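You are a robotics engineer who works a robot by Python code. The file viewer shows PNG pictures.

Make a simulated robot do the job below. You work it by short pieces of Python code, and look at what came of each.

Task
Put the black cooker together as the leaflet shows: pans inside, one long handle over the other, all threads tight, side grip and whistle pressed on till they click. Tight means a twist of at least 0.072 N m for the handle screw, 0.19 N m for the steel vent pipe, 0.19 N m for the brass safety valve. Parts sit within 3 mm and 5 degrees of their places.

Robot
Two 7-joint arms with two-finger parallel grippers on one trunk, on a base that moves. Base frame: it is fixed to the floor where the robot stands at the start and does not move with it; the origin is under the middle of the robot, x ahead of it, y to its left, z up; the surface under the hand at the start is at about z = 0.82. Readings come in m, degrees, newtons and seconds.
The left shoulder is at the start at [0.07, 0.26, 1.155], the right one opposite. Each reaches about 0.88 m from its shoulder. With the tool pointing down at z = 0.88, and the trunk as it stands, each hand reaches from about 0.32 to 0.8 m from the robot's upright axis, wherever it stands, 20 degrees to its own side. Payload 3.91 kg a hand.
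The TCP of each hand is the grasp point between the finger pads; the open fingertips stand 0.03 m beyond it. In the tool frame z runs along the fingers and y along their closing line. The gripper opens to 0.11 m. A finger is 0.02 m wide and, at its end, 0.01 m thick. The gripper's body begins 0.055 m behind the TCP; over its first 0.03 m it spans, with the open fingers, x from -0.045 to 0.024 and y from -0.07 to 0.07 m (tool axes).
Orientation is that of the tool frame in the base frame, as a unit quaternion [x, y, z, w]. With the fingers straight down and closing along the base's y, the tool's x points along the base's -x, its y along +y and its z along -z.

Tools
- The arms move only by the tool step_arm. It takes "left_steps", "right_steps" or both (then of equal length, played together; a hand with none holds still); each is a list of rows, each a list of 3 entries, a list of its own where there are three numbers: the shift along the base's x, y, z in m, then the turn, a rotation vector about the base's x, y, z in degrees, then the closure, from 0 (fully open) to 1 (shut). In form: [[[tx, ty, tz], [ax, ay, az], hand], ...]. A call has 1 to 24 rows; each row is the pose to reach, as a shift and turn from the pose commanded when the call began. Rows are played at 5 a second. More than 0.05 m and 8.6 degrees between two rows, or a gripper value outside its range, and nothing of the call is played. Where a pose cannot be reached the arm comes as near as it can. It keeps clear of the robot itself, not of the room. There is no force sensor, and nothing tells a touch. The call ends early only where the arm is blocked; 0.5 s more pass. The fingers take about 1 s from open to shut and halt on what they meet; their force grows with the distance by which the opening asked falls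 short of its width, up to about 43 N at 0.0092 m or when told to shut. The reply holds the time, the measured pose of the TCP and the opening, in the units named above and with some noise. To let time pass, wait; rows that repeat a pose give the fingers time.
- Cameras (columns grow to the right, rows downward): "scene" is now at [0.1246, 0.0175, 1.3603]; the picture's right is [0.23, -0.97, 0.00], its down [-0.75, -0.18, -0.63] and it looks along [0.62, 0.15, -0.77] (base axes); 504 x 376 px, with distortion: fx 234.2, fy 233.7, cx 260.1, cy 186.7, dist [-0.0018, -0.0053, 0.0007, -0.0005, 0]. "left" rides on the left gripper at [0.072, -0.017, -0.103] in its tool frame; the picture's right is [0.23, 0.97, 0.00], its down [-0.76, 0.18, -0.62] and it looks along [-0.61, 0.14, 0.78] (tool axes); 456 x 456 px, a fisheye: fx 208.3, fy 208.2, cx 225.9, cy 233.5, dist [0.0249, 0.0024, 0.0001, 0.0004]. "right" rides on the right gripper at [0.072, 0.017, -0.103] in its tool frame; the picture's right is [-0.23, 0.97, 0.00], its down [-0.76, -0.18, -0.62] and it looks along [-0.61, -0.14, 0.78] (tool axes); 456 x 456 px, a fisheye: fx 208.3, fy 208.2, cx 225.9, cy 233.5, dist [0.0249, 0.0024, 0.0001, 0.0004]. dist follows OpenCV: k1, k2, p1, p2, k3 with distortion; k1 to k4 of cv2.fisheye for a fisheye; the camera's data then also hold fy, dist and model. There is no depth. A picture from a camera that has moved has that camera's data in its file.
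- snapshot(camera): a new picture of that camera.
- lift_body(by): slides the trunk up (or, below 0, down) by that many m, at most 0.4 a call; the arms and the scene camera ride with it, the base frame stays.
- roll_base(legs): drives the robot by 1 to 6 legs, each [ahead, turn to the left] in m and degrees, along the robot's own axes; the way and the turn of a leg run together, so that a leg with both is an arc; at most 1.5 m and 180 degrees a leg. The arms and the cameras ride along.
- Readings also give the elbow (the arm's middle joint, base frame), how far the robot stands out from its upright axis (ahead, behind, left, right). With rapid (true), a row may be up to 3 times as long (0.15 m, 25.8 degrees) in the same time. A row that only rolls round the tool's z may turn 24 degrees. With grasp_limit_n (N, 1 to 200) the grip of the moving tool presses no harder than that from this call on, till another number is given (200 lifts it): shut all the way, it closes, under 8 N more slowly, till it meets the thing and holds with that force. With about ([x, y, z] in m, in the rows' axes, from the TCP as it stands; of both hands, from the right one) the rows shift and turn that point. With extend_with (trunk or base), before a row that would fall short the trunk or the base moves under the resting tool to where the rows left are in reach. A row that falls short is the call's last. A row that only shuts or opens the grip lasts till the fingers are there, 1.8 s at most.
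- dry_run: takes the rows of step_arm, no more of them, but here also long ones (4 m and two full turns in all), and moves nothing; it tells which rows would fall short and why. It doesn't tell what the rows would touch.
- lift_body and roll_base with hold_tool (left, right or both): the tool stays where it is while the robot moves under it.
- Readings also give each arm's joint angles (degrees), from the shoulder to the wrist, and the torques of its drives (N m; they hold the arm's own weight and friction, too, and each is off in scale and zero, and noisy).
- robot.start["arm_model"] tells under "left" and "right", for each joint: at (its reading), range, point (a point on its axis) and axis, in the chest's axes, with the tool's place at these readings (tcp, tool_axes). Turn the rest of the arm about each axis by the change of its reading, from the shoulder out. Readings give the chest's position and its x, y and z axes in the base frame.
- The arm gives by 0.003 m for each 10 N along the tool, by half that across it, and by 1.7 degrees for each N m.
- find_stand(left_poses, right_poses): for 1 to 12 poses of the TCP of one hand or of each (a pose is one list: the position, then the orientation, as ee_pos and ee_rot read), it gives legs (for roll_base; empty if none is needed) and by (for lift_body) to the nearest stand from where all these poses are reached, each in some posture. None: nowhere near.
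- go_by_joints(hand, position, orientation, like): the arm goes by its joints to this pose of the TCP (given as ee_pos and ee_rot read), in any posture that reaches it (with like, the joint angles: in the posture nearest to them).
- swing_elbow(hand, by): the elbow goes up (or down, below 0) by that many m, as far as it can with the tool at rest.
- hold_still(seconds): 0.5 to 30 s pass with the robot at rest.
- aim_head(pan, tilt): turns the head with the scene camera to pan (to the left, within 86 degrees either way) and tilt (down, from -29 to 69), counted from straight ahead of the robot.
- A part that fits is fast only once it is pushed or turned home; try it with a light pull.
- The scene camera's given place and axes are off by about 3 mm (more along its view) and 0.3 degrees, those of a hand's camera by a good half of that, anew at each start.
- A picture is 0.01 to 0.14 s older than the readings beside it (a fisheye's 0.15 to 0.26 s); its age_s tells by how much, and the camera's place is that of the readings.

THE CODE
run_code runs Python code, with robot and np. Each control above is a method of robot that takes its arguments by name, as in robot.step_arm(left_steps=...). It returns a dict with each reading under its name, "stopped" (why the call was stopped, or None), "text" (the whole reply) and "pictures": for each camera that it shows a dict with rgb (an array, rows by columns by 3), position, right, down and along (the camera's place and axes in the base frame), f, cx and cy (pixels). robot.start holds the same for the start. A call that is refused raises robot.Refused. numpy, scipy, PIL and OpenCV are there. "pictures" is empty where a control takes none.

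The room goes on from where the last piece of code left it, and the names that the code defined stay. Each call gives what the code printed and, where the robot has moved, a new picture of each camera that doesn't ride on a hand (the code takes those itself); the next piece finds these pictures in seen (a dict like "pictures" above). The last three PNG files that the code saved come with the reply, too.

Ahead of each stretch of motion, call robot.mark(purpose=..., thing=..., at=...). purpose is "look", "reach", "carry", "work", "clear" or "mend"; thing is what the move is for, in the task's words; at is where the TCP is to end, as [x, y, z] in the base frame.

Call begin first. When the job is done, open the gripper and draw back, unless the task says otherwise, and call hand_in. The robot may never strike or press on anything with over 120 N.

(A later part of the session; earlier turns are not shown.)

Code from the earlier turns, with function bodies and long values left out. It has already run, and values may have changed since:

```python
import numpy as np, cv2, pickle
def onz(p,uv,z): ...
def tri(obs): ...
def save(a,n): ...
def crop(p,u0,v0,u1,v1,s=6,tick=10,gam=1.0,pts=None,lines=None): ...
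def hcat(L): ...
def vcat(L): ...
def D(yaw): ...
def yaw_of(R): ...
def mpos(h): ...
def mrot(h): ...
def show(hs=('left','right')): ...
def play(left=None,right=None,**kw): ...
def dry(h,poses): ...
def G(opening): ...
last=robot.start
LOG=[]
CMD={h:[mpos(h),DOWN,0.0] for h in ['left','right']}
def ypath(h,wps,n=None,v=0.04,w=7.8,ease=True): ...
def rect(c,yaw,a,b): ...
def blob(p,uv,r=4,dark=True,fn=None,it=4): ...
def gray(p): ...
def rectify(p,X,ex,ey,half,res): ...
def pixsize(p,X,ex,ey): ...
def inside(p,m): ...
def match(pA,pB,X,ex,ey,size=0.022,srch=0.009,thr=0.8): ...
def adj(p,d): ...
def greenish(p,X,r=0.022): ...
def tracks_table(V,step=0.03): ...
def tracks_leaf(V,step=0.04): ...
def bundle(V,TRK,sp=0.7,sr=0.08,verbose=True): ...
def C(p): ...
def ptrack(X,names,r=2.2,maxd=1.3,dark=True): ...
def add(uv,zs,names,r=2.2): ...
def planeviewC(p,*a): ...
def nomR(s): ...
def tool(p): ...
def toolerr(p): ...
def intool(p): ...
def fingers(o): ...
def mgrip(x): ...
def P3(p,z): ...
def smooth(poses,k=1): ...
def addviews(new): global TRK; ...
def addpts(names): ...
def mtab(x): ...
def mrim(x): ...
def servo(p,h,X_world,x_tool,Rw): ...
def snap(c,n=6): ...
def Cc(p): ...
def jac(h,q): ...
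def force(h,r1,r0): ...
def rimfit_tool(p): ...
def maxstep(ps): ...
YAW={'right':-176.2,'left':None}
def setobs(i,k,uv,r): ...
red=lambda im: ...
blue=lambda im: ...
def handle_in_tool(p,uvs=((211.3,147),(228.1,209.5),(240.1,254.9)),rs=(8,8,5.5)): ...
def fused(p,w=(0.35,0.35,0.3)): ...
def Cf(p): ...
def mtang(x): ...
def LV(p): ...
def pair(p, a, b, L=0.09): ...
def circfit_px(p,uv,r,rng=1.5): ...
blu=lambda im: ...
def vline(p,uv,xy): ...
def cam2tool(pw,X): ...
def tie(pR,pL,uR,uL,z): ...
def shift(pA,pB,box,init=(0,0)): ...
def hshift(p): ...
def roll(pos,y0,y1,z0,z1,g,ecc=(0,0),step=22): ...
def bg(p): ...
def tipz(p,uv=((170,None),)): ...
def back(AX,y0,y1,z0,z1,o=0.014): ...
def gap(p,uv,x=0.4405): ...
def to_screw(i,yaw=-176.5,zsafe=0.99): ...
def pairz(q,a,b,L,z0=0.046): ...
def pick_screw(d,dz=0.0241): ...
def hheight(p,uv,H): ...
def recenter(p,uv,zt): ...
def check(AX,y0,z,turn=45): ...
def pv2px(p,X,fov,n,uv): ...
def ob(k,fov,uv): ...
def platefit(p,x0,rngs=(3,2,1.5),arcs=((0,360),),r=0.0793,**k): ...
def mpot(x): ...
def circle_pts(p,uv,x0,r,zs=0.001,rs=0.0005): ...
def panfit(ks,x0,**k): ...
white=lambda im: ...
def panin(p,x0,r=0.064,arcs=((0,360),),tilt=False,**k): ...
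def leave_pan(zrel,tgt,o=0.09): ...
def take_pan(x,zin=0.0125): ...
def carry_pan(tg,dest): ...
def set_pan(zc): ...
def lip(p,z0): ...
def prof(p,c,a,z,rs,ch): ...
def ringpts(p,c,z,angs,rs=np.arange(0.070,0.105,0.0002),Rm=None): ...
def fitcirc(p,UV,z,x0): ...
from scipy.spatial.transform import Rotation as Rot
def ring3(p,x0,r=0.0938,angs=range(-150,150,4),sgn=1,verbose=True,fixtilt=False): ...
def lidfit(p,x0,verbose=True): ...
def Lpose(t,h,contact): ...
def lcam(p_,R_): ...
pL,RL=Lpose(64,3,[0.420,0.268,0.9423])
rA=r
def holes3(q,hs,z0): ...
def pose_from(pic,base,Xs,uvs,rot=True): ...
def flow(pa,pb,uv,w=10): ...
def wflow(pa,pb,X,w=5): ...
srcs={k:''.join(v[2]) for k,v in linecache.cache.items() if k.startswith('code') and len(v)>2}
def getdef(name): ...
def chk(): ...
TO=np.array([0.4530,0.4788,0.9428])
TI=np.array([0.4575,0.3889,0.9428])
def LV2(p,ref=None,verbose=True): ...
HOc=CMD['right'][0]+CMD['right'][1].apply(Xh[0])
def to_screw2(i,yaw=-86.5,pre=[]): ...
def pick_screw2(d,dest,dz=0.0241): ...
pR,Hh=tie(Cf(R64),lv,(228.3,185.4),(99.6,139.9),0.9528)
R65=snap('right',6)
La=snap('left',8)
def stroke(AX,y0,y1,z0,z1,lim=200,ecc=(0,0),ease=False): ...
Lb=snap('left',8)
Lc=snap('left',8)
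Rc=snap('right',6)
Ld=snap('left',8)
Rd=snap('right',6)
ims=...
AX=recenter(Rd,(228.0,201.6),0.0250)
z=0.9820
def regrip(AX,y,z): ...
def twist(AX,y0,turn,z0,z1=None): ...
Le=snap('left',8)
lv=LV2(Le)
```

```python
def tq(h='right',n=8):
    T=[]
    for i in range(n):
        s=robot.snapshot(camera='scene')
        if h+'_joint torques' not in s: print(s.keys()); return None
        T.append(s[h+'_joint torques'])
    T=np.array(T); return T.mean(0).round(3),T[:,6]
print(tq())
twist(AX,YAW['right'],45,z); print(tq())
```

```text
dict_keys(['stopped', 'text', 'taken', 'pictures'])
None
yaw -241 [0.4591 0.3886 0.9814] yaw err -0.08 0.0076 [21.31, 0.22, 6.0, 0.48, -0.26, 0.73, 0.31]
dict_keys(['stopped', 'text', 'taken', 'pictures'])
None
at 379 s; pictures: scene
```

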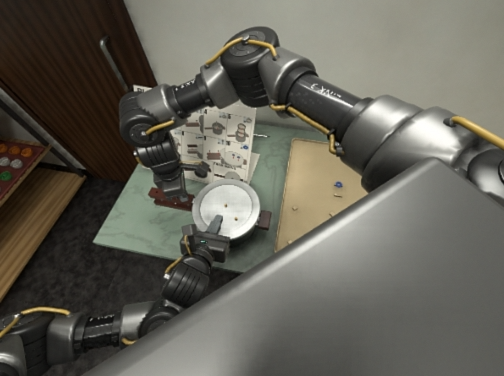

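```python
for i,e in enumerate(LOG):
    p=e['right_ee_pos']
    if 0.44<p[0]<0.47 and p[1]>0.37 and (p[2]<0.94 or (i>108 and p[2]<0.985)):
        print(i,e['clock'],p,round(yaw_of(Rot.from_quat(e['right_ee_rot'])),1),e['right_opening'],e['right_joint angles'][6],e['right_joint torques'][3:])
for k in ('code57','code58','code59','code71','code72'): print('#',k); print(srcs[k][:900])
```

```text
16 45.9 [0.4543, 0.4324, 0.9261] -86.8 0.0275 -62.6 [-1.38, 0.29, 0.1, 0.25]
17 46.6 [0.4532, 0.4324, 0.9235] -86.8 0.0275 -62.8 [-1.87, 0.14, 0.07, 0.23]
22 63.5 [0.4512, 0.4781, 0.9395] 3.2 0.008 -154.8 [-3.05, 0.08, 0.12, 0.22]
23 64.1 [0.4516, 0.4776, 0.938] 3.2 0.008 -154.9 [-3.41, 0.13, 0.24, 0.23]
24 66.5 [0.4498, 0.4779, 0.9371] -176.9 0.008 -4.8 [1.56, 0.26, 0.24, 0.27]
26 73.8 [0.4506, 0.4786, 0.9366] 39.9 0.0083 141.7 [0.25, -0.4, 0.34, 0.21]
27 77.4 [0.4512, 0.4783, 0.9383] 3.4 0.0139 -150.5 [-3.69, 0.23, 0.18, 0.25]
28 82.5 [0.4522, 0.4791, 0.9374] 14.8 0.0079 148.5 [4.18, 0.04, 0.41, 0.24]
29 86.5 [0.4508, 0.4773, 0.9368] 15.1 0.0138 -160.9 [-3.78, 0.28, 0.18, 0.21]
30 91.6 [0.4514, 0.4787, 0.9373] 14.8 0.0077 146.6 [3.97, 0.11, 0.15, 0.2]
31 95.7 [0.4511, 0.4789, 0.9361] 15.4 0.014 -158.5 [-4.34, 0.17, 0.13, 0.23]
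32 100.6 [0.4519, 0.4781, 0.9367] 14.9 0.0077 147.1 [4.53, 0.28, 0.34, 0.27]
33 104.7 [0.4506, 0.4788, 0.9367] 15.4 0.0137 -160.2 [-3.82, 0.27, 0.11, 0.23]
34 109.9 [0.4506, 0.4791, 0.9362] 14.7 0.0077 146.6 [4.47, 0.21, 0.13, 0.32]
35 110.6 [0.4507, 0.4789, 0.9362] 4.9 0.0077 156.9 [3.79, 0.11, -0.11, 0.31]
36 111.4 [0.4508, 0.479, 0.9362] -5.2 0.0077 163.5 [4.42, -0.36, 0.49, 0.26]
37 114.2 [0.4507, 0.4786, 0.9371] -170.1 0.0139 -20.0 [2.47, 0.13, 0.11, 0.23]
38 115.9 [0.4508, 0.4776, 0.9357] -170.8 0.0077 -19.1 [2.23, 0.37, 0.07, 0.39]
39 116.4 [0.4508, 0.4776, 0.9357] -173.9 0.0077 -16.5 [2.18, 0.42, 0.13, 0.34]
40 117.0 [0.4507, 0.4777, 0.9357] -179.8 0.0077 -10.8 [2.06, -0.22, -0.01, 0.26]
41 117.5 [0.4498, 0.4781, 0.9363] 179.3 0.0074 -9.7 [2.05, -0.24, -0.03, 0.27]
42 117.9 [0.4498, 0.478, 0.9363] 178.9 0.0074 -8.9 [1.82, -0.31, -0.16, 0.26]
43 119.3 [0.4505, 0.4785, 0.9357] -170.1 0.013 -19.8 [1.63, -0.08, -0.2, 0.16]
44 121.5 [0.4503, 0.4783, 0.9354] 157.5 0.0077 11.3 [2.73, -0.55, 0.18, 0.35]
49 137.6 [0.4564, 0.3871, 0.9386] 2.9 0.0078 -144.7 [-1.58, 0.48, -0.01, 0.2]
50 141.4 [0.4569, 0.3874, 0.9367] 30.6 0.0077 172.8 [1.27, 0.33, 0.2, 0.23]
51 145.3 [0.4574, 0.388, 0.936] 4.0 0.0127 -139.9 [-1.93, 0.34, 0.26, 0.21]
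52 149.5 [0.4571, 0.3883, 0.9359] 34.8 0.0077 172.2 [0.77, 0.34, 0.19, 0.26]
53 153.4 [0.4573, 0.3873, 0.936] 25.0 0.0127 -158.3 [-2.24, 0.25, 0.19, 0.24]
54 157.9 [0.4564, 0.3895, 0.9362] 34.9 0.0077 171.4 [0.7, 0.45, 0.25, 0.2]
55 161.6 [0.456, 0.3891, 0.9362] 4.0 0.0129 -140.6 [-1.51, 0.22, 0.2, 0.27]
56 165.8 [0.4563, 0.3883, 0.9355] 40.8 0.0075 166.4 [1.42, -0.13, 0.53, 0.28]
57 169.6 [0.456, 0.3878, 0.9355] -4.0 0.0127 -133.2 [-2.03, 0.1, 0.11, 0.23]
58 170.9 [0.456, 0.3886, 0.9355] -5.5 0.0077 -132.0 [-1.97, 0.35, 0.07, 0.25]
59 172.2 [0.4566, 0.3886, 0.9355] -33.7 0.0077 -107.2 [-1.45, 0.25, -0.1, 0.27]
60 175.5 [0.4566, 0.3884, 0.9355] 43.2 0.0076 164.2 [0.71, 0.49, 0.21, 0.39]
61 179.2 [0.4556, 0.3893, 0.9358] -3.8 0.0125 -134.3 [-1.22, 0.39, 0.39, 0.38]
62 180.4 [0.4564, 0.3901, 0.9363] -5.3 0.0081 -133.4 [-2.03, 0.25, -0.12, 0.35]
63 181.9 [0.4569, 0.3902, 0.9364] -29.1 0.0075 -112.5 [-1.79, 0.57, -0.05, 0.33]
64 183.4 [0.4581, 0.3904, 0.9364] -88.9 0.0077 -59.0 [-0.86, 0.27, 0.06, 0.39]
109 322.0 [0.4595, 0.4325, 0.9821] -87.2 0.0275 -63.8 [-1.08, 0.27, 0.08, 0.24]
110 323.7 [0.4567, 0.4324, 0.9676] -87.1 0.0275 -64.7 [-0.85, 0.32, 0.08, 0.31]
111 324.0 [0.4586, 0.432, 0.968] -87.2 0.0275 -64.6 [-0.77, 0.15, 0.11, 0.24]
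117 339.8 [0.4595, 0.3888, 0.9833] 3.0 0.0081 -145.1 [-0.77, 0.07, 0.3, 0.25]
118 343.1 [0.4607, 0.3889, 0.9822] 51.6 0.0081 162.0 [-0.4, 0.18, 0.2, 0.25]
119 347.1 [0.4605, 0.3884, 0.9822] 23.8 0.0132 -155.6 [-2.59, 0.11, 0.22, 0.27]
120 351.9 [0.4585, 0.3891, 0.9824] 51.7 0.0077 162.3 [-0.96, 0.05, -0.15, 0.21]
121 355.9 [0.4584, 0.3889, 0.9827] 24.0 0.0127 -154.1 [-2.44, 0.14, 0.22, 0.29]
122 360.4 [0.459, 0.3892, 0.9824] 51.5 0.008 161.3 [0.53, 0.27, 0.36, 0.26]
123 364.6 [0.4587, 0.3892, 0.9828] 24.0 0.0126 -154.6 [-2.53, 0.14, 0.21, 0.28]
124 369.3 [0.459, 0.3893, 0.9824] 51.4 0.0077 161.9 [-0.26, -0.03, 0.29, 0.22]
125 373.5 [0.4586, 0.3892, 0.9826] 23.8 0.0131 -155.8 [-2.34, 0.2, 0.17, 0.19]
126 375.0 [0.4585, 0.389, 0.9824] 23.8 0.0078 -155.8 [-1.87, 0.55, 0.24, 0.24]
127 376.7 [0.4596, 0.3886, 0.9809] -86.2 0.0076 -56.8 [-0.52, 0.21, 0.41, 0.24]
128 378.4 [0.4586, 0.3881, 0.9823] 163.6 0.0075 51.4 [-1.01, 0.03, -0.06, 0.33]
129 379.4 [0.4591, 0.3886, 0.9814] 118.9 0.0076 95.8 [0.48, -0.26, 0.73, 0.31]
# code57

for y0,y1 in ((-345,-355),(-355,-365)):
    play(right=roll(AX,y0,y1,0.9362,0.9362,1.0,step=5),grasp_limit_n=40); YAW['right']=y1
    print(mpos('right'),'yaw err %.2f'%((yaw_of(mrot('right'))-y1+180)%360-180),last['right_opening'],last['right_joint angles'],last['right_joint torques'])
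Ld=snap('left',8); Rd=snap('right',6); print(hshift(Ld))
save(vcat([hcat([crop(p,170,60,195,85,24,gam=0.8) for p in (Lc,Ld)]),hcat([crop(p,215,190,240,215,24,gam=0.7) for p in (Rc,Rd)])]),'a.png')

# code58

back(AX,-365,-170,0.9368,0.9366)
Le=snap('left',8); Re=snap('right',6); b0=last['right_joint torques'][6]
print(onz(intool(Re),circfit_px(Re,(228,202),6,1.2)[0],0.0255)*1e3)
save(hcat([crop(Le,165,60,200,85,20,gam=0.8),crop(Re,212,188,242,213,20,gam=0.7)]),'a.png')

# code59

A2=CMD['right'][0]+CMD['right'][1].apply([0,0.0005,0]); z=0.9358
play(right=[(P3(A2,z),D(-170),G(0.012)),(P3(A2,z),D(-170),1.0),(P3(A2,z),D(-170),1.0),(P3(A2,z),D(-171),1.0)],grasp_limit_n=200)
print(mpos('right'),last['right_opening'],last['right_joint angles'],last['right_joint torques'])
for y in (-174,-180):
    play(right=[(P3(A2,z),D(y),1.0)]); YAW['right']=y
    print(mpos('right'),'yaw err %.2f'%((yaw_of(mrot('right'))-y+180)%360-180),last['right_opening'],last['right_joint angles'],last['right_joint torques'])
Lf=snap('left',8); Rf=snap('right',6); print(hshift(Lf))
save(hcat([crop(Lf,165,60,200,85,20,gam=0.8),crop(Rf,212,188,242,213,20,gam=0.7)]),'a.png')

# code71

play(right=roll(AX,-35,-310,0.9363,0.936,1.0)+[(P3(AX,0.936),D(y),1.0) for y in (-316,-318)]); YAW['right']=-318; print(mpos('right'),last['right_opening'],last['right_joint torques'])
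back(AX,-318,-5,0.9366,0.9366,o=0.013); Le=snap('left',8); Re=snap('right',4); print(hshift(Le),last['right_joint torques'])
save(hcat([crop(Re,212,188,242,213,22,gam=0.7),crop(Le,272,83,298,105,26,gam=0.8)]),'a.png')

# code72

print(bg(Lc),bg(Ld),bg(Le)); show()
for r in LOG[-6:]: print(r['left_ee_pos'],r['left_joint torques'],r['right_joint torques'],r['chest position'],r['right_joint angles'])
save(crop(Le,0,0,456,230,3,tick=20),'a.png'); save(crop(Re,0,0,456,300,3,tick=20),'b.png')
Se=snap('scene',4); save(crop(Se,90,120,290,290,6,tick=20),'c.png')
at 379 s; pictures: none, as the robot has not moved
```

```python
for turn in (25,20,20):
    twist(AX,YAW['right'],turn,z)
Lf=snap('left',8); Rf=snap('right',8); lv=LV2(Lf)
save(hcat([crop(Rf,205,180,255,220,12,gam=0.7),crop(lv,80,120,120,160,14,gam=0.7,pts=[P3(Hh,0.9528),P3(Hh,0.9568),P3(Hh,0.9608)])]),'a.png')
```

```text
yaw -266 [0.4594 0.3882 0.9814] yaw err -0.35 0.0077 [21.41, 0.22, 6.21, 0.21, 0.15, 0.45, 0.29]
yaw -286 [0.4587 0.3891 0.9819] yaw err -0.26 0.0078 [20.68, 0.37, 6.33, 0.32, 0.16, 0.33, 0.29]
yaw -306 [0.4582 0.3886 0.9819] yaw err 0.00 0.0079 [21.71, -0.65, 7.06, -0.55, 0.64, 0.07, 0.37]
shift [[-0.68, 0.01], [-0.63, 0.2], [-0.46, 0.3]]
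at 382 s; pictures: scene, a.png
```

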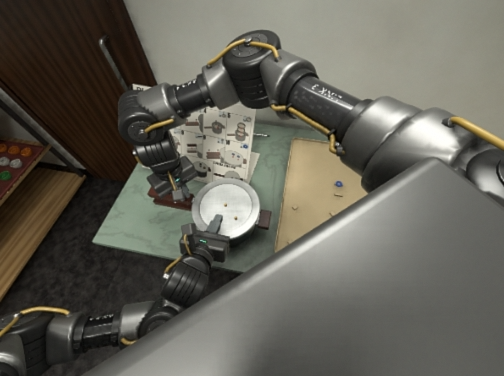

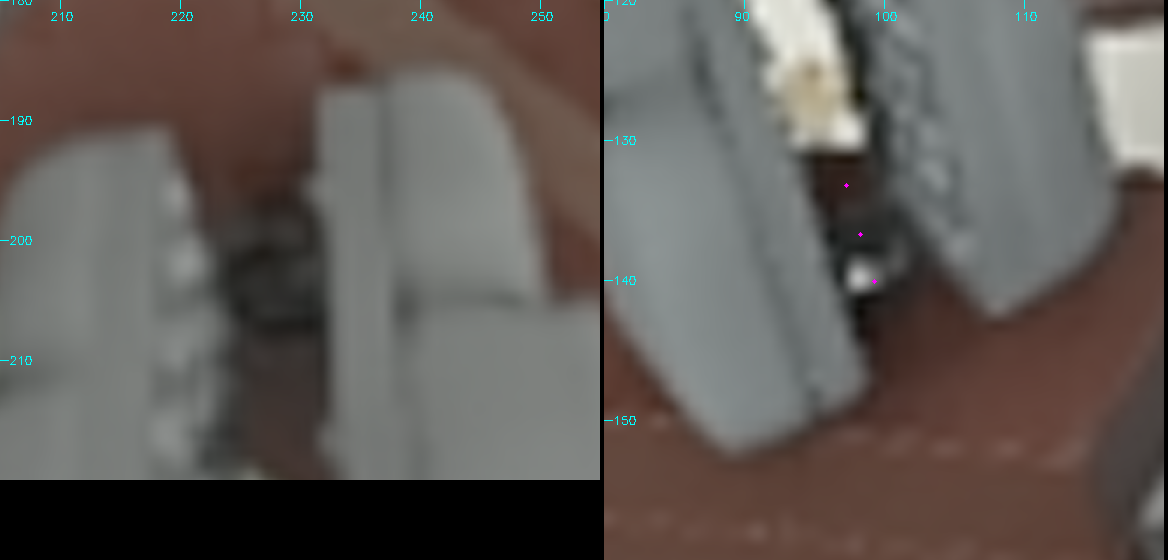

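```python
back(AX,-306,-139,0.9824,0.9824,o=0.013); Lg=snap('left',10); Rg=snap('right',8)
ims=[crop(Rg,212,188,242,213,18,gam=0.6),crop(LV2(Lg),86,126,112,152,18,gam=0.7,pts=[P3(Hh,0.9528),P3(Hh,0.9568),P3(Hh,0.9608)])]
save(hcat(ims),'a.png')
```

```text
back [0.4588 0.3891 0.9819] tq7 0.28
shift [[-0.3, 0.41], [-0.26, 0.57], [-0.39, 0.49]]
at 385 s; pictures: scene, a.png
```

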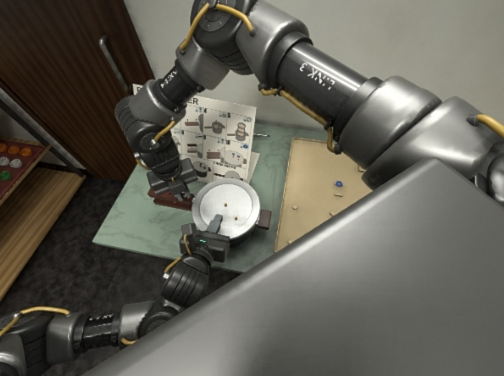

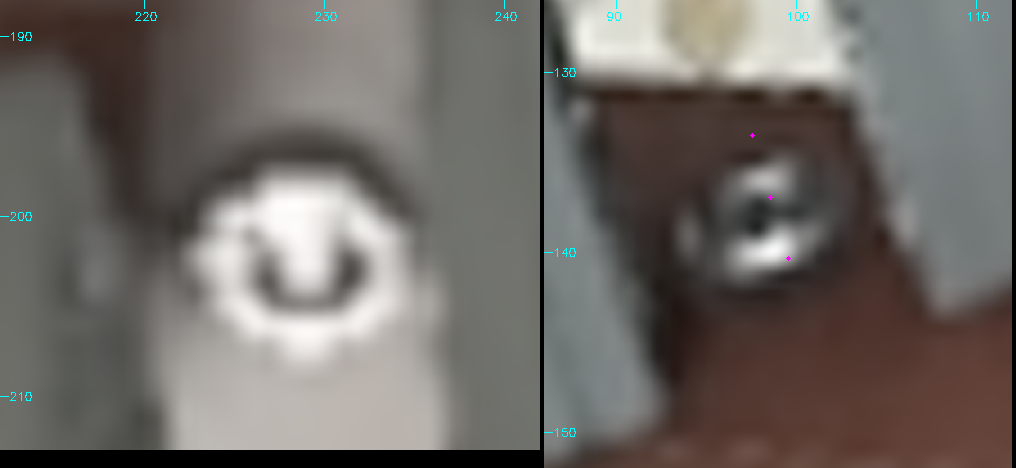

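```python
AX=recenter(Rg,(228.8,202.0),0.0253)
regrip(AX,-139,0.982)
play(right=[(P3(AX,0.982),D(-140.5),1.0)]); print(last['right_joint torques'])
YAW['right']=-140.5
twist(AX,-140.5,40,0.982)
back(AX,-180.5,-139,0.9824,0.9824,o=0.013); Lh=snap('left',10); Rh_=snap('right',8)
ims=[crop(p,212,188,242,213,18,gam=1.5) for p in (Rg,Rh_)]
ims2=[crop(p,86,126,112,152,20,gam=0.7) for p in (Lg,Lh)]
save(hcat(ims),'a.png'); save(hcat(ims2),'b.png'); LV2(Lh);
```

```text
off [-0.32  0.66 25.3 ]
[21.83, 2.73, 4.68, -2.13, 0.01, 0.08, 0.25]
yaw -180.5 [0.4586 0.389  0.9826] yaw err -0.07 0.0073 [21.45, 2.2, 4.59, -1.59, -0.67, 0.21, 0.3]
back [0.461  0.3869 0.9823] tq7 0.22
shift [[0.04, 0.44], [0.08, 0.57], [-0.23, 0.37]]
at 389 s; pictures: scene, a.png, b.png
```

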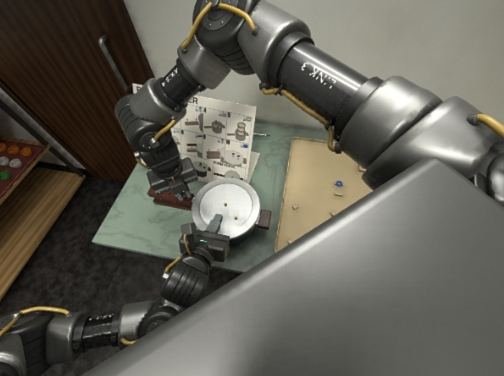

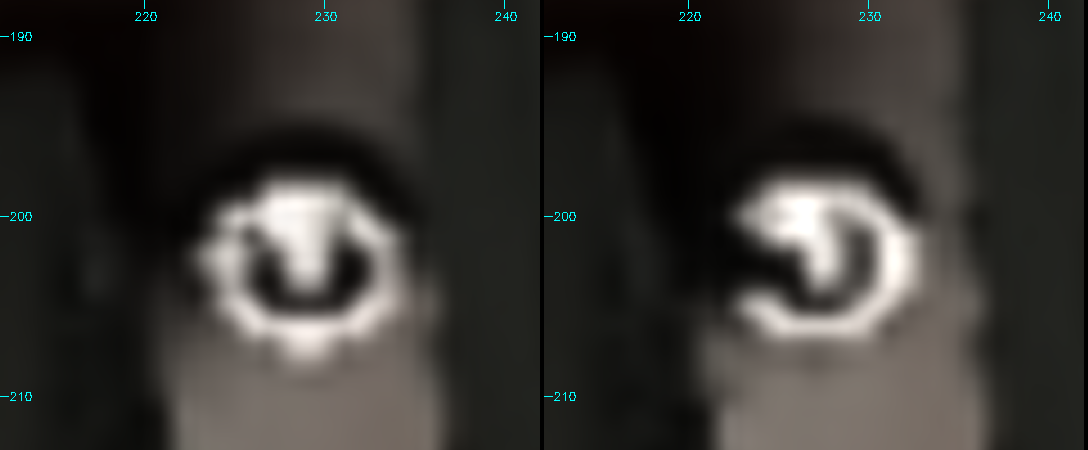

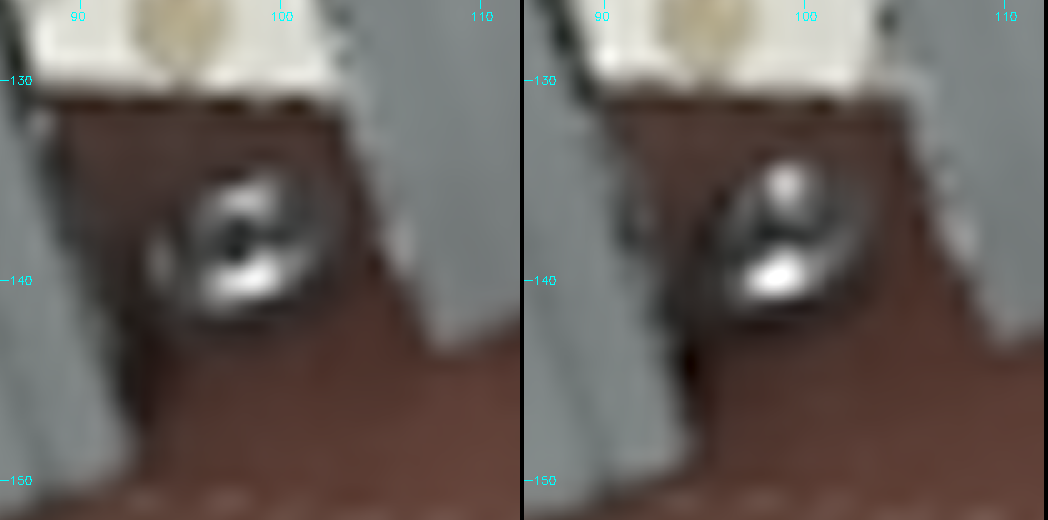

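```python
regrip(AX,-139,0.9818)
twist(AX,-139,135,0.9818)
back(AX,-274,-139,0.9824,0.9824,o=0.013); Li=snap('left',10); Ri=snap('right',8)
ims=[crop(p,212,188,242,213,18,gam=1.5) for p in (Rg,Rh_,Ri)]
ims2=[crop(p,86,126,112,152,20,gam=0.7) for p in (Lg,Lh,Li)]
save(hcat(ims),'a.png'); save(hcat(ims2),'b.png'); LV2(Li);
```

```text
yaw -274 [0.4609 0.3868 0.9823] yaw err -0.37 0.0075 [21.29, -0.64, 6.81, -0.88, 0.63, 0.18, 0.38]
back [0.4582 0.3882 0.9815] tq7 0.23
shift [[-0.32, 0.09], [-0.35, -0.06], [-0.37, 0.12]]
at 394 s; pictures: scene, a.png, b.png
```

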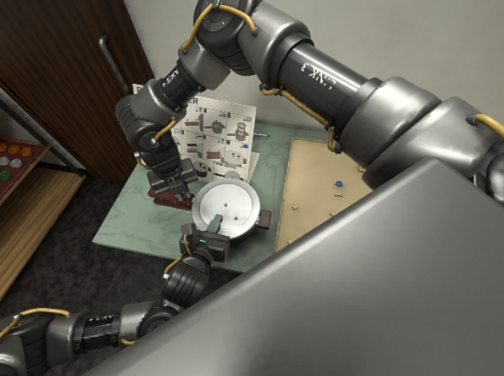

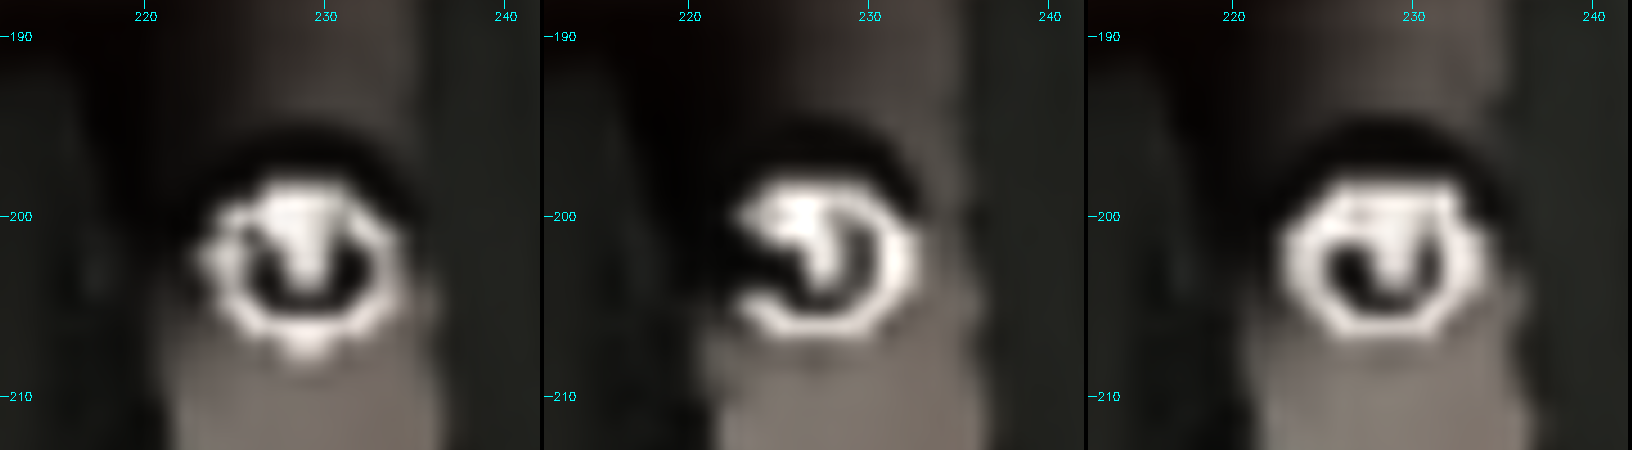

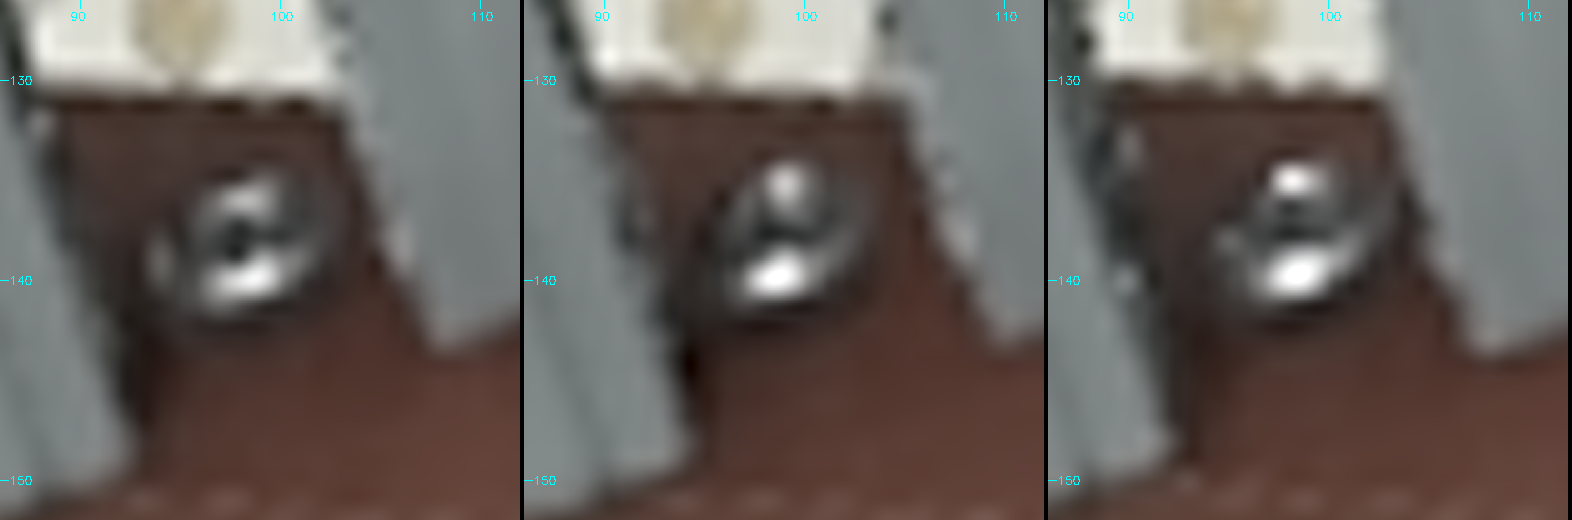

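```python
AXI=AX.copy()
p0=CMD['right'][0].copy()
to_screw2(3,pre=[(P3(p0,1.002),-136,G(0.014))])
R66=snap('right',8); L66=snap('left',8); lv=LV2(L66)
save(crop(intool(R66),170,130,290,230,9,gam=0.8,pts=[[0,0,0.0455]]),'a.png')
save(crop(lv,10,100,140,190,12,gam=0.8,pts=[P3(TI,0.9528),P3(TO,0.9528),P3((TI+TO)/2,0.9528)]),'b.png')
```

```text
20 (np.float64(0.04), 4.5)
every row is in reach
right pos [ 0.8682 -0.1569  0.8903] err(mm) [ 0.  -2.4 -1.7] rerr [ 0.24  0.09 -0.18] yaw -86.7 open 0.0164
   q [75.0, 65.3, -125.3, 56.4, -43.3, 19.2, -135.6] tq [13.72, 6.8, 3.84, -3.11, 0.28, 0.1, 0.27]
   t 398.5 stopped None chest [0.0854, 0.0356, 1.3665] base [0.0865, 0.0341, 46.4]
shift [[-0.61, 0.77], [-0.63, 0.87], [-0.69, 0.46]]
at 399 s; pictures: scene, a.png, b.png
```

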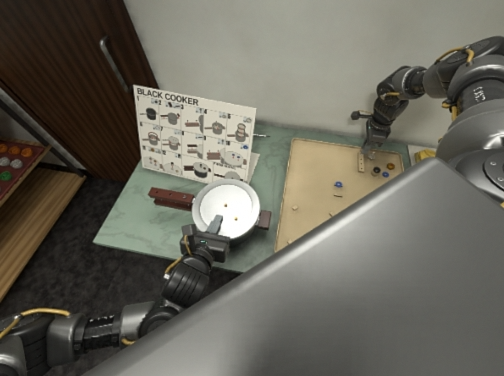

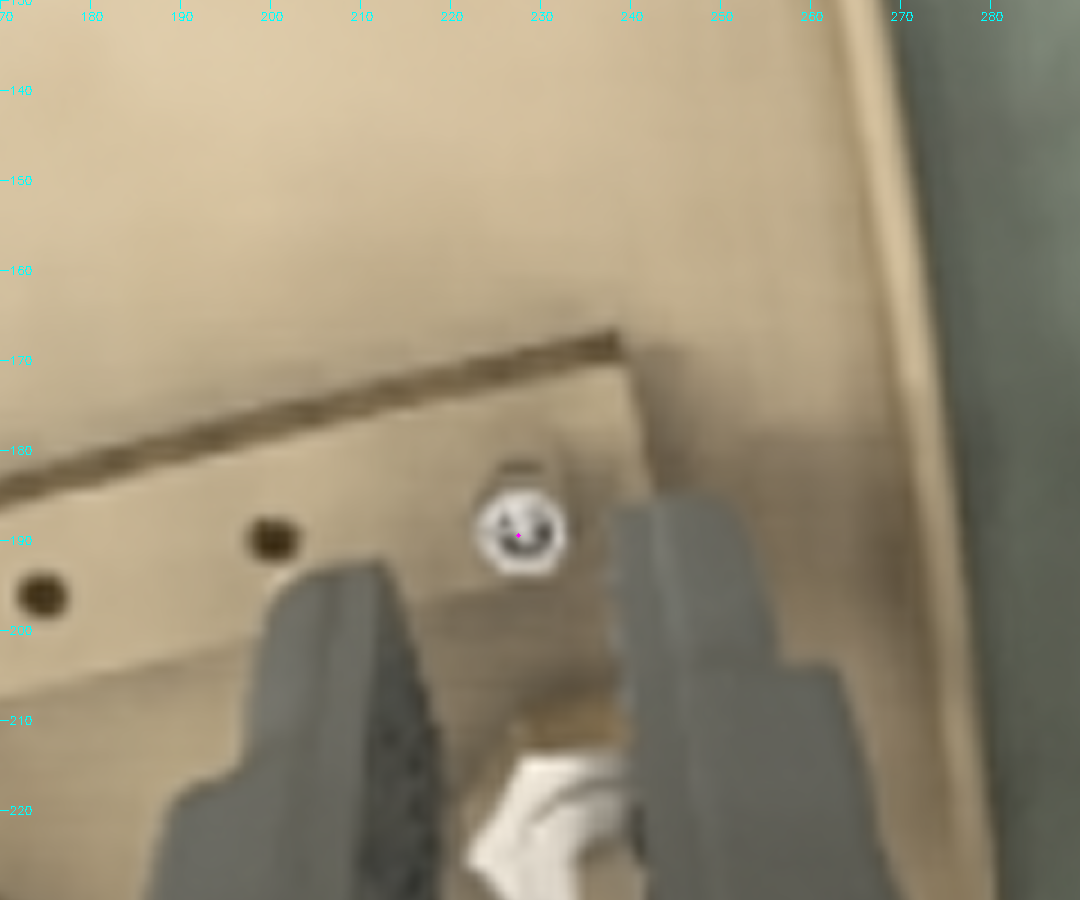

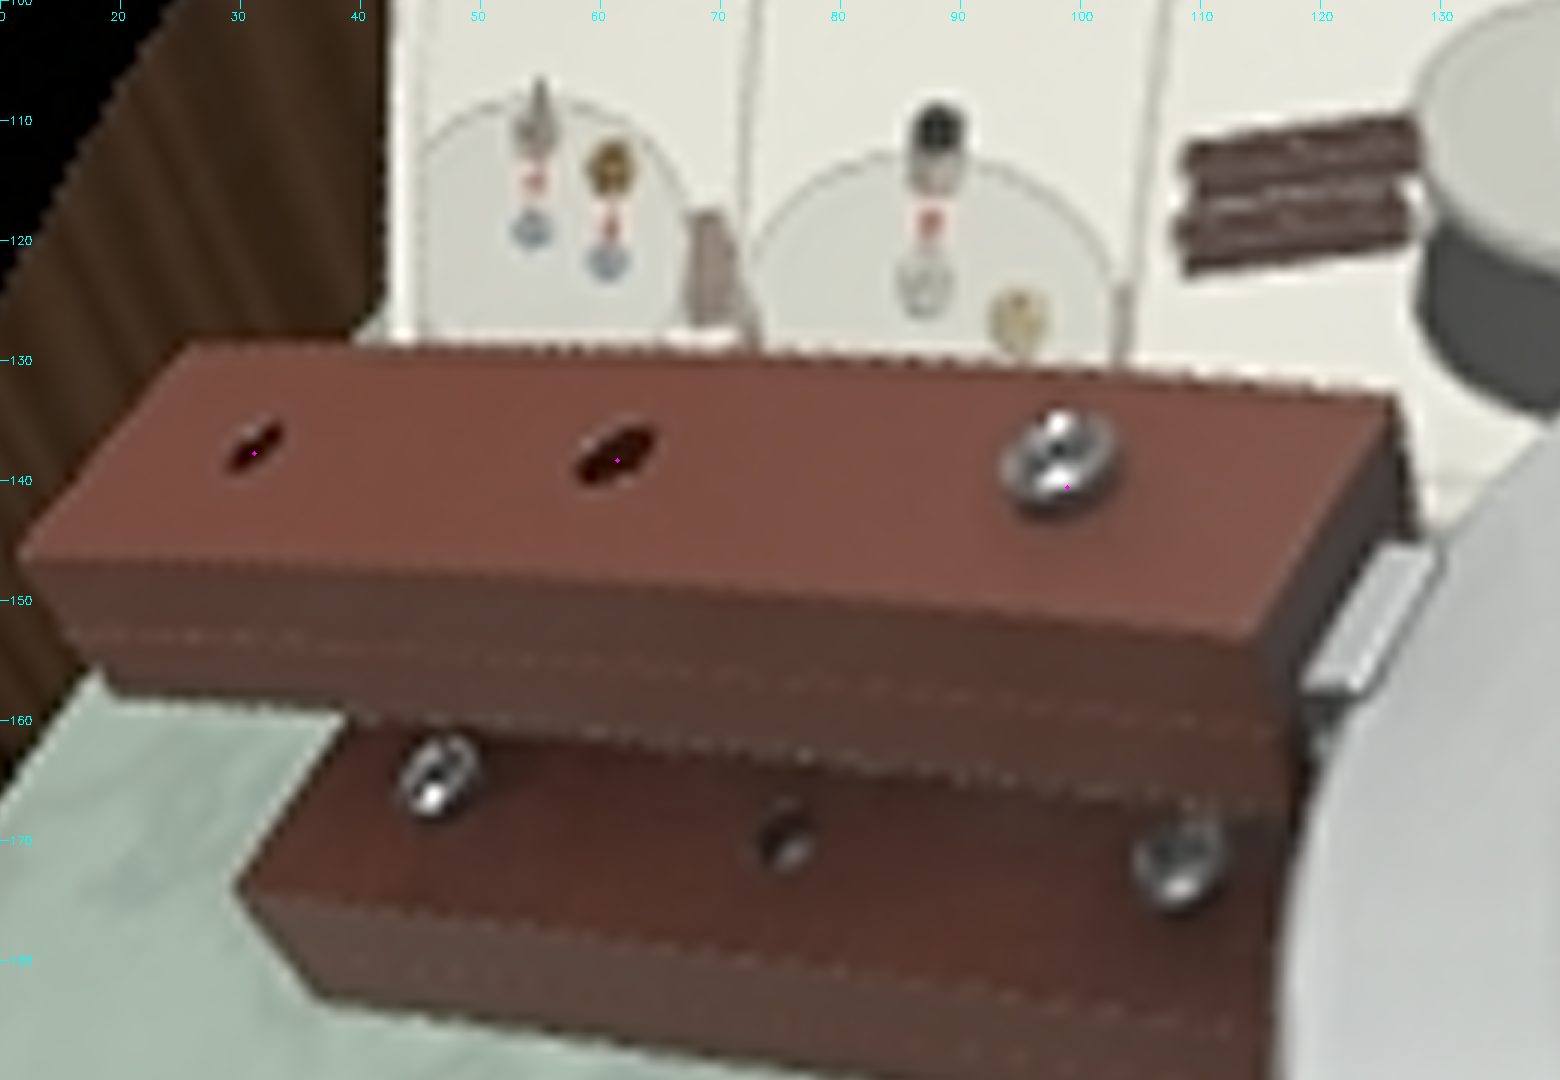

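```python
d=onz(intool(R66),(227.9,188.9),0.0455); print(d*1e3)
hvO=P3(HOc,1.008)
pick_screw2(d,P3(HOc,0.984))
R67=snap('right',8)
if abs(last['right_opening']-0.008)<0.001:
    pr,yr=ypath('right',[(np.array([0.805,-0.11,0.975]),-73,None),(np.array([0.645,0.10,1.03]),-45,None),(np.array([0.53,0.36,1.04]),-12,None),(P3(HOc+[0.006,-0.008,0],1.03),2,None),(hvO,3,None)],v=0.04)
    pr=smooth(pr); print(len(pr),maxstep(pr)); d_=dry('right',pr); print(d_)
    if d_=='every row is in reach':
        pl=[(P3(pL,max(0.9597,0.9605-0.0002*(i+1))),RL,1.0) for i in range(len(pr))]
        play(right=pr,left=pl); YAW['right']=yr; show(['right','left']); print(force('left',last,rA))
        R68=snap('right',8);L68=snap('left',8); lv=LV2(L68)
        save(hcat([crop(R68,200,165,260,225,12,gam=0.7),crop(lv,5,100,65,160,12,gam=0.7,pts=[P3(TO,0.9528)])]),'a.png')
```

```text
[ 0.37125583  0.41288753 45.5       ]
[ 0.86856952 -0.15409239  0.8706    ]
0.0079 400.6
0.0079
22 (np.float64(0.039), 4.5)
every row is in reach
right pos [0.456  0.4775 1.007 ] err(mm) [ 0.9 -0.4 -1. ] rerr [-0.01  0.34 -0.25] yaw 2.7 open 0.0079
   q [91.0, -15.0, -121.6, 53.1, -64.0, 19.5, -154.1] tq [23.49, 0.7, 4.52, -3.2, 0.29, 0.21, 0.21]
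left pos [0.397  0.2665 0.9636] err(mm) [-0.5 -0.3  3.9] rerr [ 0.2  -0.83 -0.05] yaw -177.4 open 0.0003
   q [41.1, 14.6, -116.0, 113.0, 57.7, -50.0, -154.8] tq [10.24, 0.91, 2.65, 4.26, 0.03, -0.81, 0.04]
   t 407.5 stopped None chest [0.084, 0.0356, 1.3639] base [0.0865, 0.0341, 46.4]
[-1.   0.5 -8.5]
shift [[-0.07, 0.53], [-0.09, 0.61], [-0.54, 0.44]]
at 408 s; pictures: scene, a.png
```

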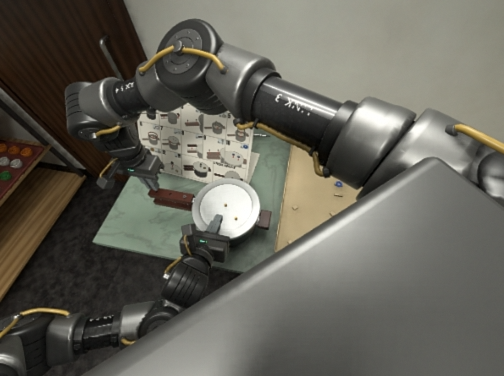

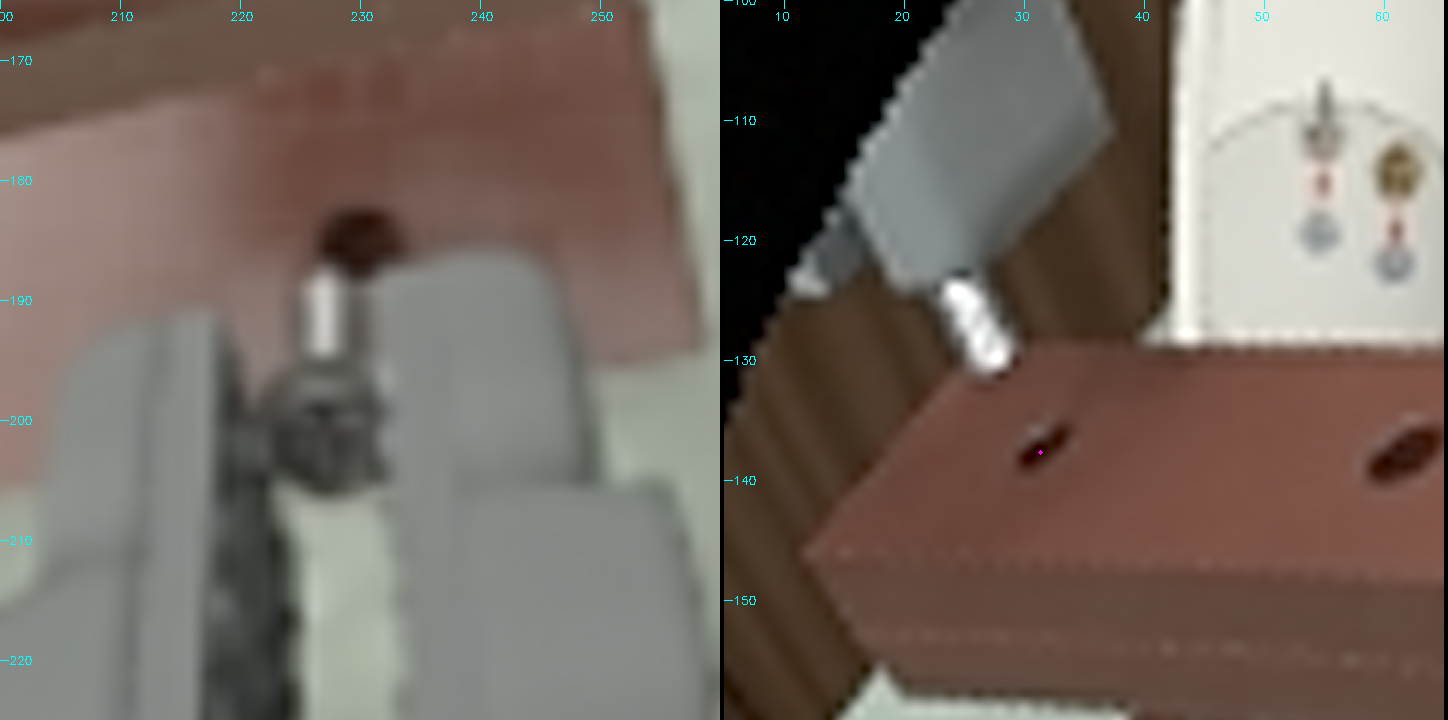

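```python
pR,Hh=tie(Cf(R68),lv,(230.0,185.2),(31.5,137.1),0.9528); print(Hh,pR['position']-Cf(R68)['position'])
X,e=tri([(pR,(227.4,189.8)),(lv,(27.3,129.7))]); off=X-Hh; print((off*1e3).round(2),e,(cam2tool(pR,X)*1e3).round(2),'hole in tool',(cam2tool(pR,Hh)*1e3).round(2))
q=intool(R68); tipm=onz(q,(227.4,189.8),0.0433); holem=onz(q,(230.0,185.2),0.054); headm=onz(q,(227.3,201.8),0.0238)
print('mono',(tipm*1e3).round(2),(holem*1e3).round(2),(headm*1e3).round(2),(CMD['right'][1].apply(tipm-holem)*1e3).round(2))
print(dry('right',roll(hvO,3,-320,0.985,0.985,1.0)))
```

```text
[0.45382522 0.47927868 0.9528    ] [-0.00237034 -0.00022311  0.        ]
[-1.75 -2.05 11.74] [0.11, 0.09] [ 0.79  0.06 43.03] hole in tool [-1.1   2.02 54.76]
mono [ 0.75  0.06 43.3 ] [-0.74  2.08 54.  ] [ 0.94 -0.18 23.8 ] [-1.38 -2.09 10.7 ]
every row is in reach
at 408 s; pictures: scene
```

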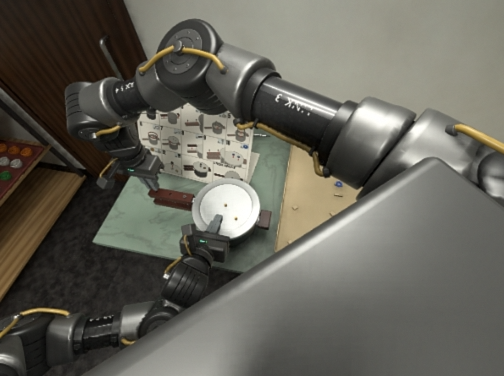

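```python
r0=last; p0=CMD['right'][0].copy(); Rn=CMD['right'][1]
pa=p0+np.array([0.0016,0.00205,0])
play(right=[(P3(p0+f*(pa-p0),z),Rn,1.0) for f,z in ((0.6,1.005),(1,1.0015),(1,0.9995))]); show(['right'])
R69=snap('right',8);L69=snap('left',8); lv=LV2(L69)
save(hcat([crop(R69,210,175,246,211,20,gam=0.7),crop(lv,14,118,50,154,20,gam=0.7,pts=[P3(Hh,0.9528),P3(Hh,0.9558)])]),'a.png')
```

```text
right pos [0.4582 0.479  0.9971] err(mm) [ 1.5 -0.9 -2.4] rerr [-0.12  0.34 -0.14] yaw 2.9 open 0.0079
   q [90.0, -15.8, -122.7, 50.9, -63.4, 20.2, -155.0] tq [23.59, 1.15, 4.42, -2.74, 0.28, 0.1, 0.27]
   t 408.5 stopped None chest [0.084, 0.0356, 1.3639] base [0.0865, 0.0341, 46.4]
shift [[-0.05, 0.55], [-0.03, 0.62], [-0.49, 0.49]]
at 409 s; pictures: scene, a.png
```

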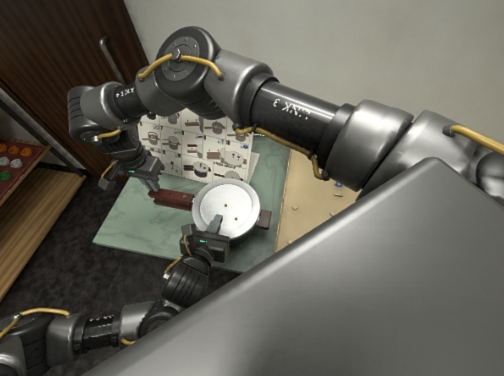

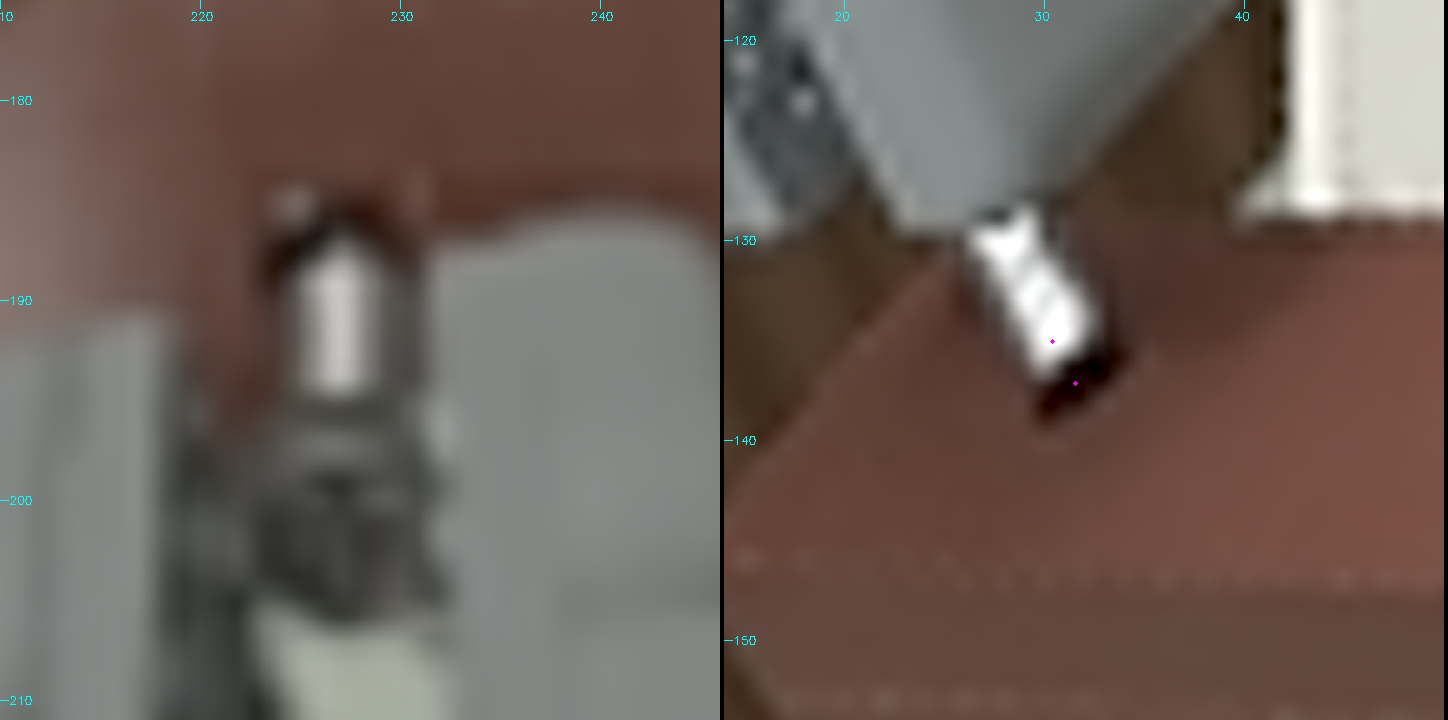

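```python
pb=pa+np.array([0,-0.0002,0])
play(right=[(P3(pb,z),Rn,1.0) for z in (0.997,0.994,0.990,0.987,0.985,0.984)]); show(['right']); F=force('right',last,r0); print(F)
R70=snap('right',6); L70=snap('left',6)
if abs(F[2])<5:
    robot.mark(purpose='work',thing='handle screw',at=[0.457,0.48,0.982])
    ecc=(0.0008,0); AX=CMD['right'][0]+Rn.apply([ecc[0],ecc[1],0])
    play(right=roll(AX,3,-318,0.9838,0.9829,1.0,ecc),grasp_limit_n=200); YAW['right']=-318; print(mpos('right'),last['right_opening'],last['right_joint angles'],last['right_joint torques'],force('left',last,r0))
    back(AX,-318,14,0.9834,0.9834,o=0.013); print(last['right_joint angles']); La=snap('left',8); Ra_=snap('right',6); lv=LV2(La)
    save(hcat([crop(R70,205,180,255,220,12,gam=0.7),crop(Ra_,205,180,255,220,12,gam=0.7),crop(lv,10,118,60,158,12,gam=0.7,pts=[P3(Hh,0.9528),P3(Hh,0.9568),P3(Hh,0.9608)])]),'a.png')
```

```text
right pos [0.4568 0.4796 0.9863] err(mm) [ 0.1 -0.1  2.3] rerr [-0.01  0.23 -0.25] yaw 2.7 open 0.0079
   q [88.5, -16.6, -123.9, 49.0, -62.4, 20.3, -155.5] tq [20.5, 0.22, 3.31, -2.56, 0.46, 0.08, 0.27]
   t 410.1 stopped None chest [0.0832, 0.0358, 1.3647] base [0.0865, 0.0341, 46.4]
[-0.1  0.8 -6.6]
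at 410 s; pictures: scene
```

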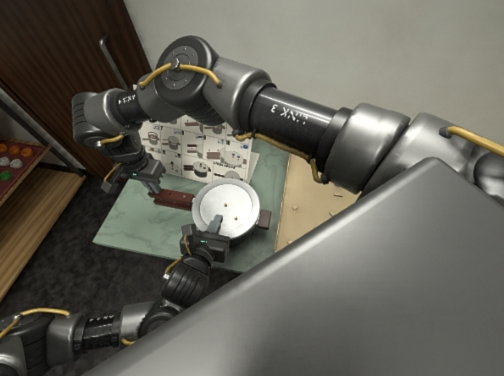

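```python
lv=LV2(L70); print(force('left',last,r0))
save(hcat([crop(R69,205,175,255,220,12,gam=0.7),crop(R70,205,175,255,220,12,gam=0.7),crop(R65,205,175,255,220,12,gam=0.7)]),'a.png')
save(vcat([crop(p,5,115,135,165,10,gam=0.7) for p in (L69,L70)]),'b.png')
```

```text
shift [[-0.98, 0.27], [-0.89, -0.16], [-0.47, 0.32]]
[ 1.7 -0.9 -1. ]
at 410 s; pictures: a.png, b.png
```

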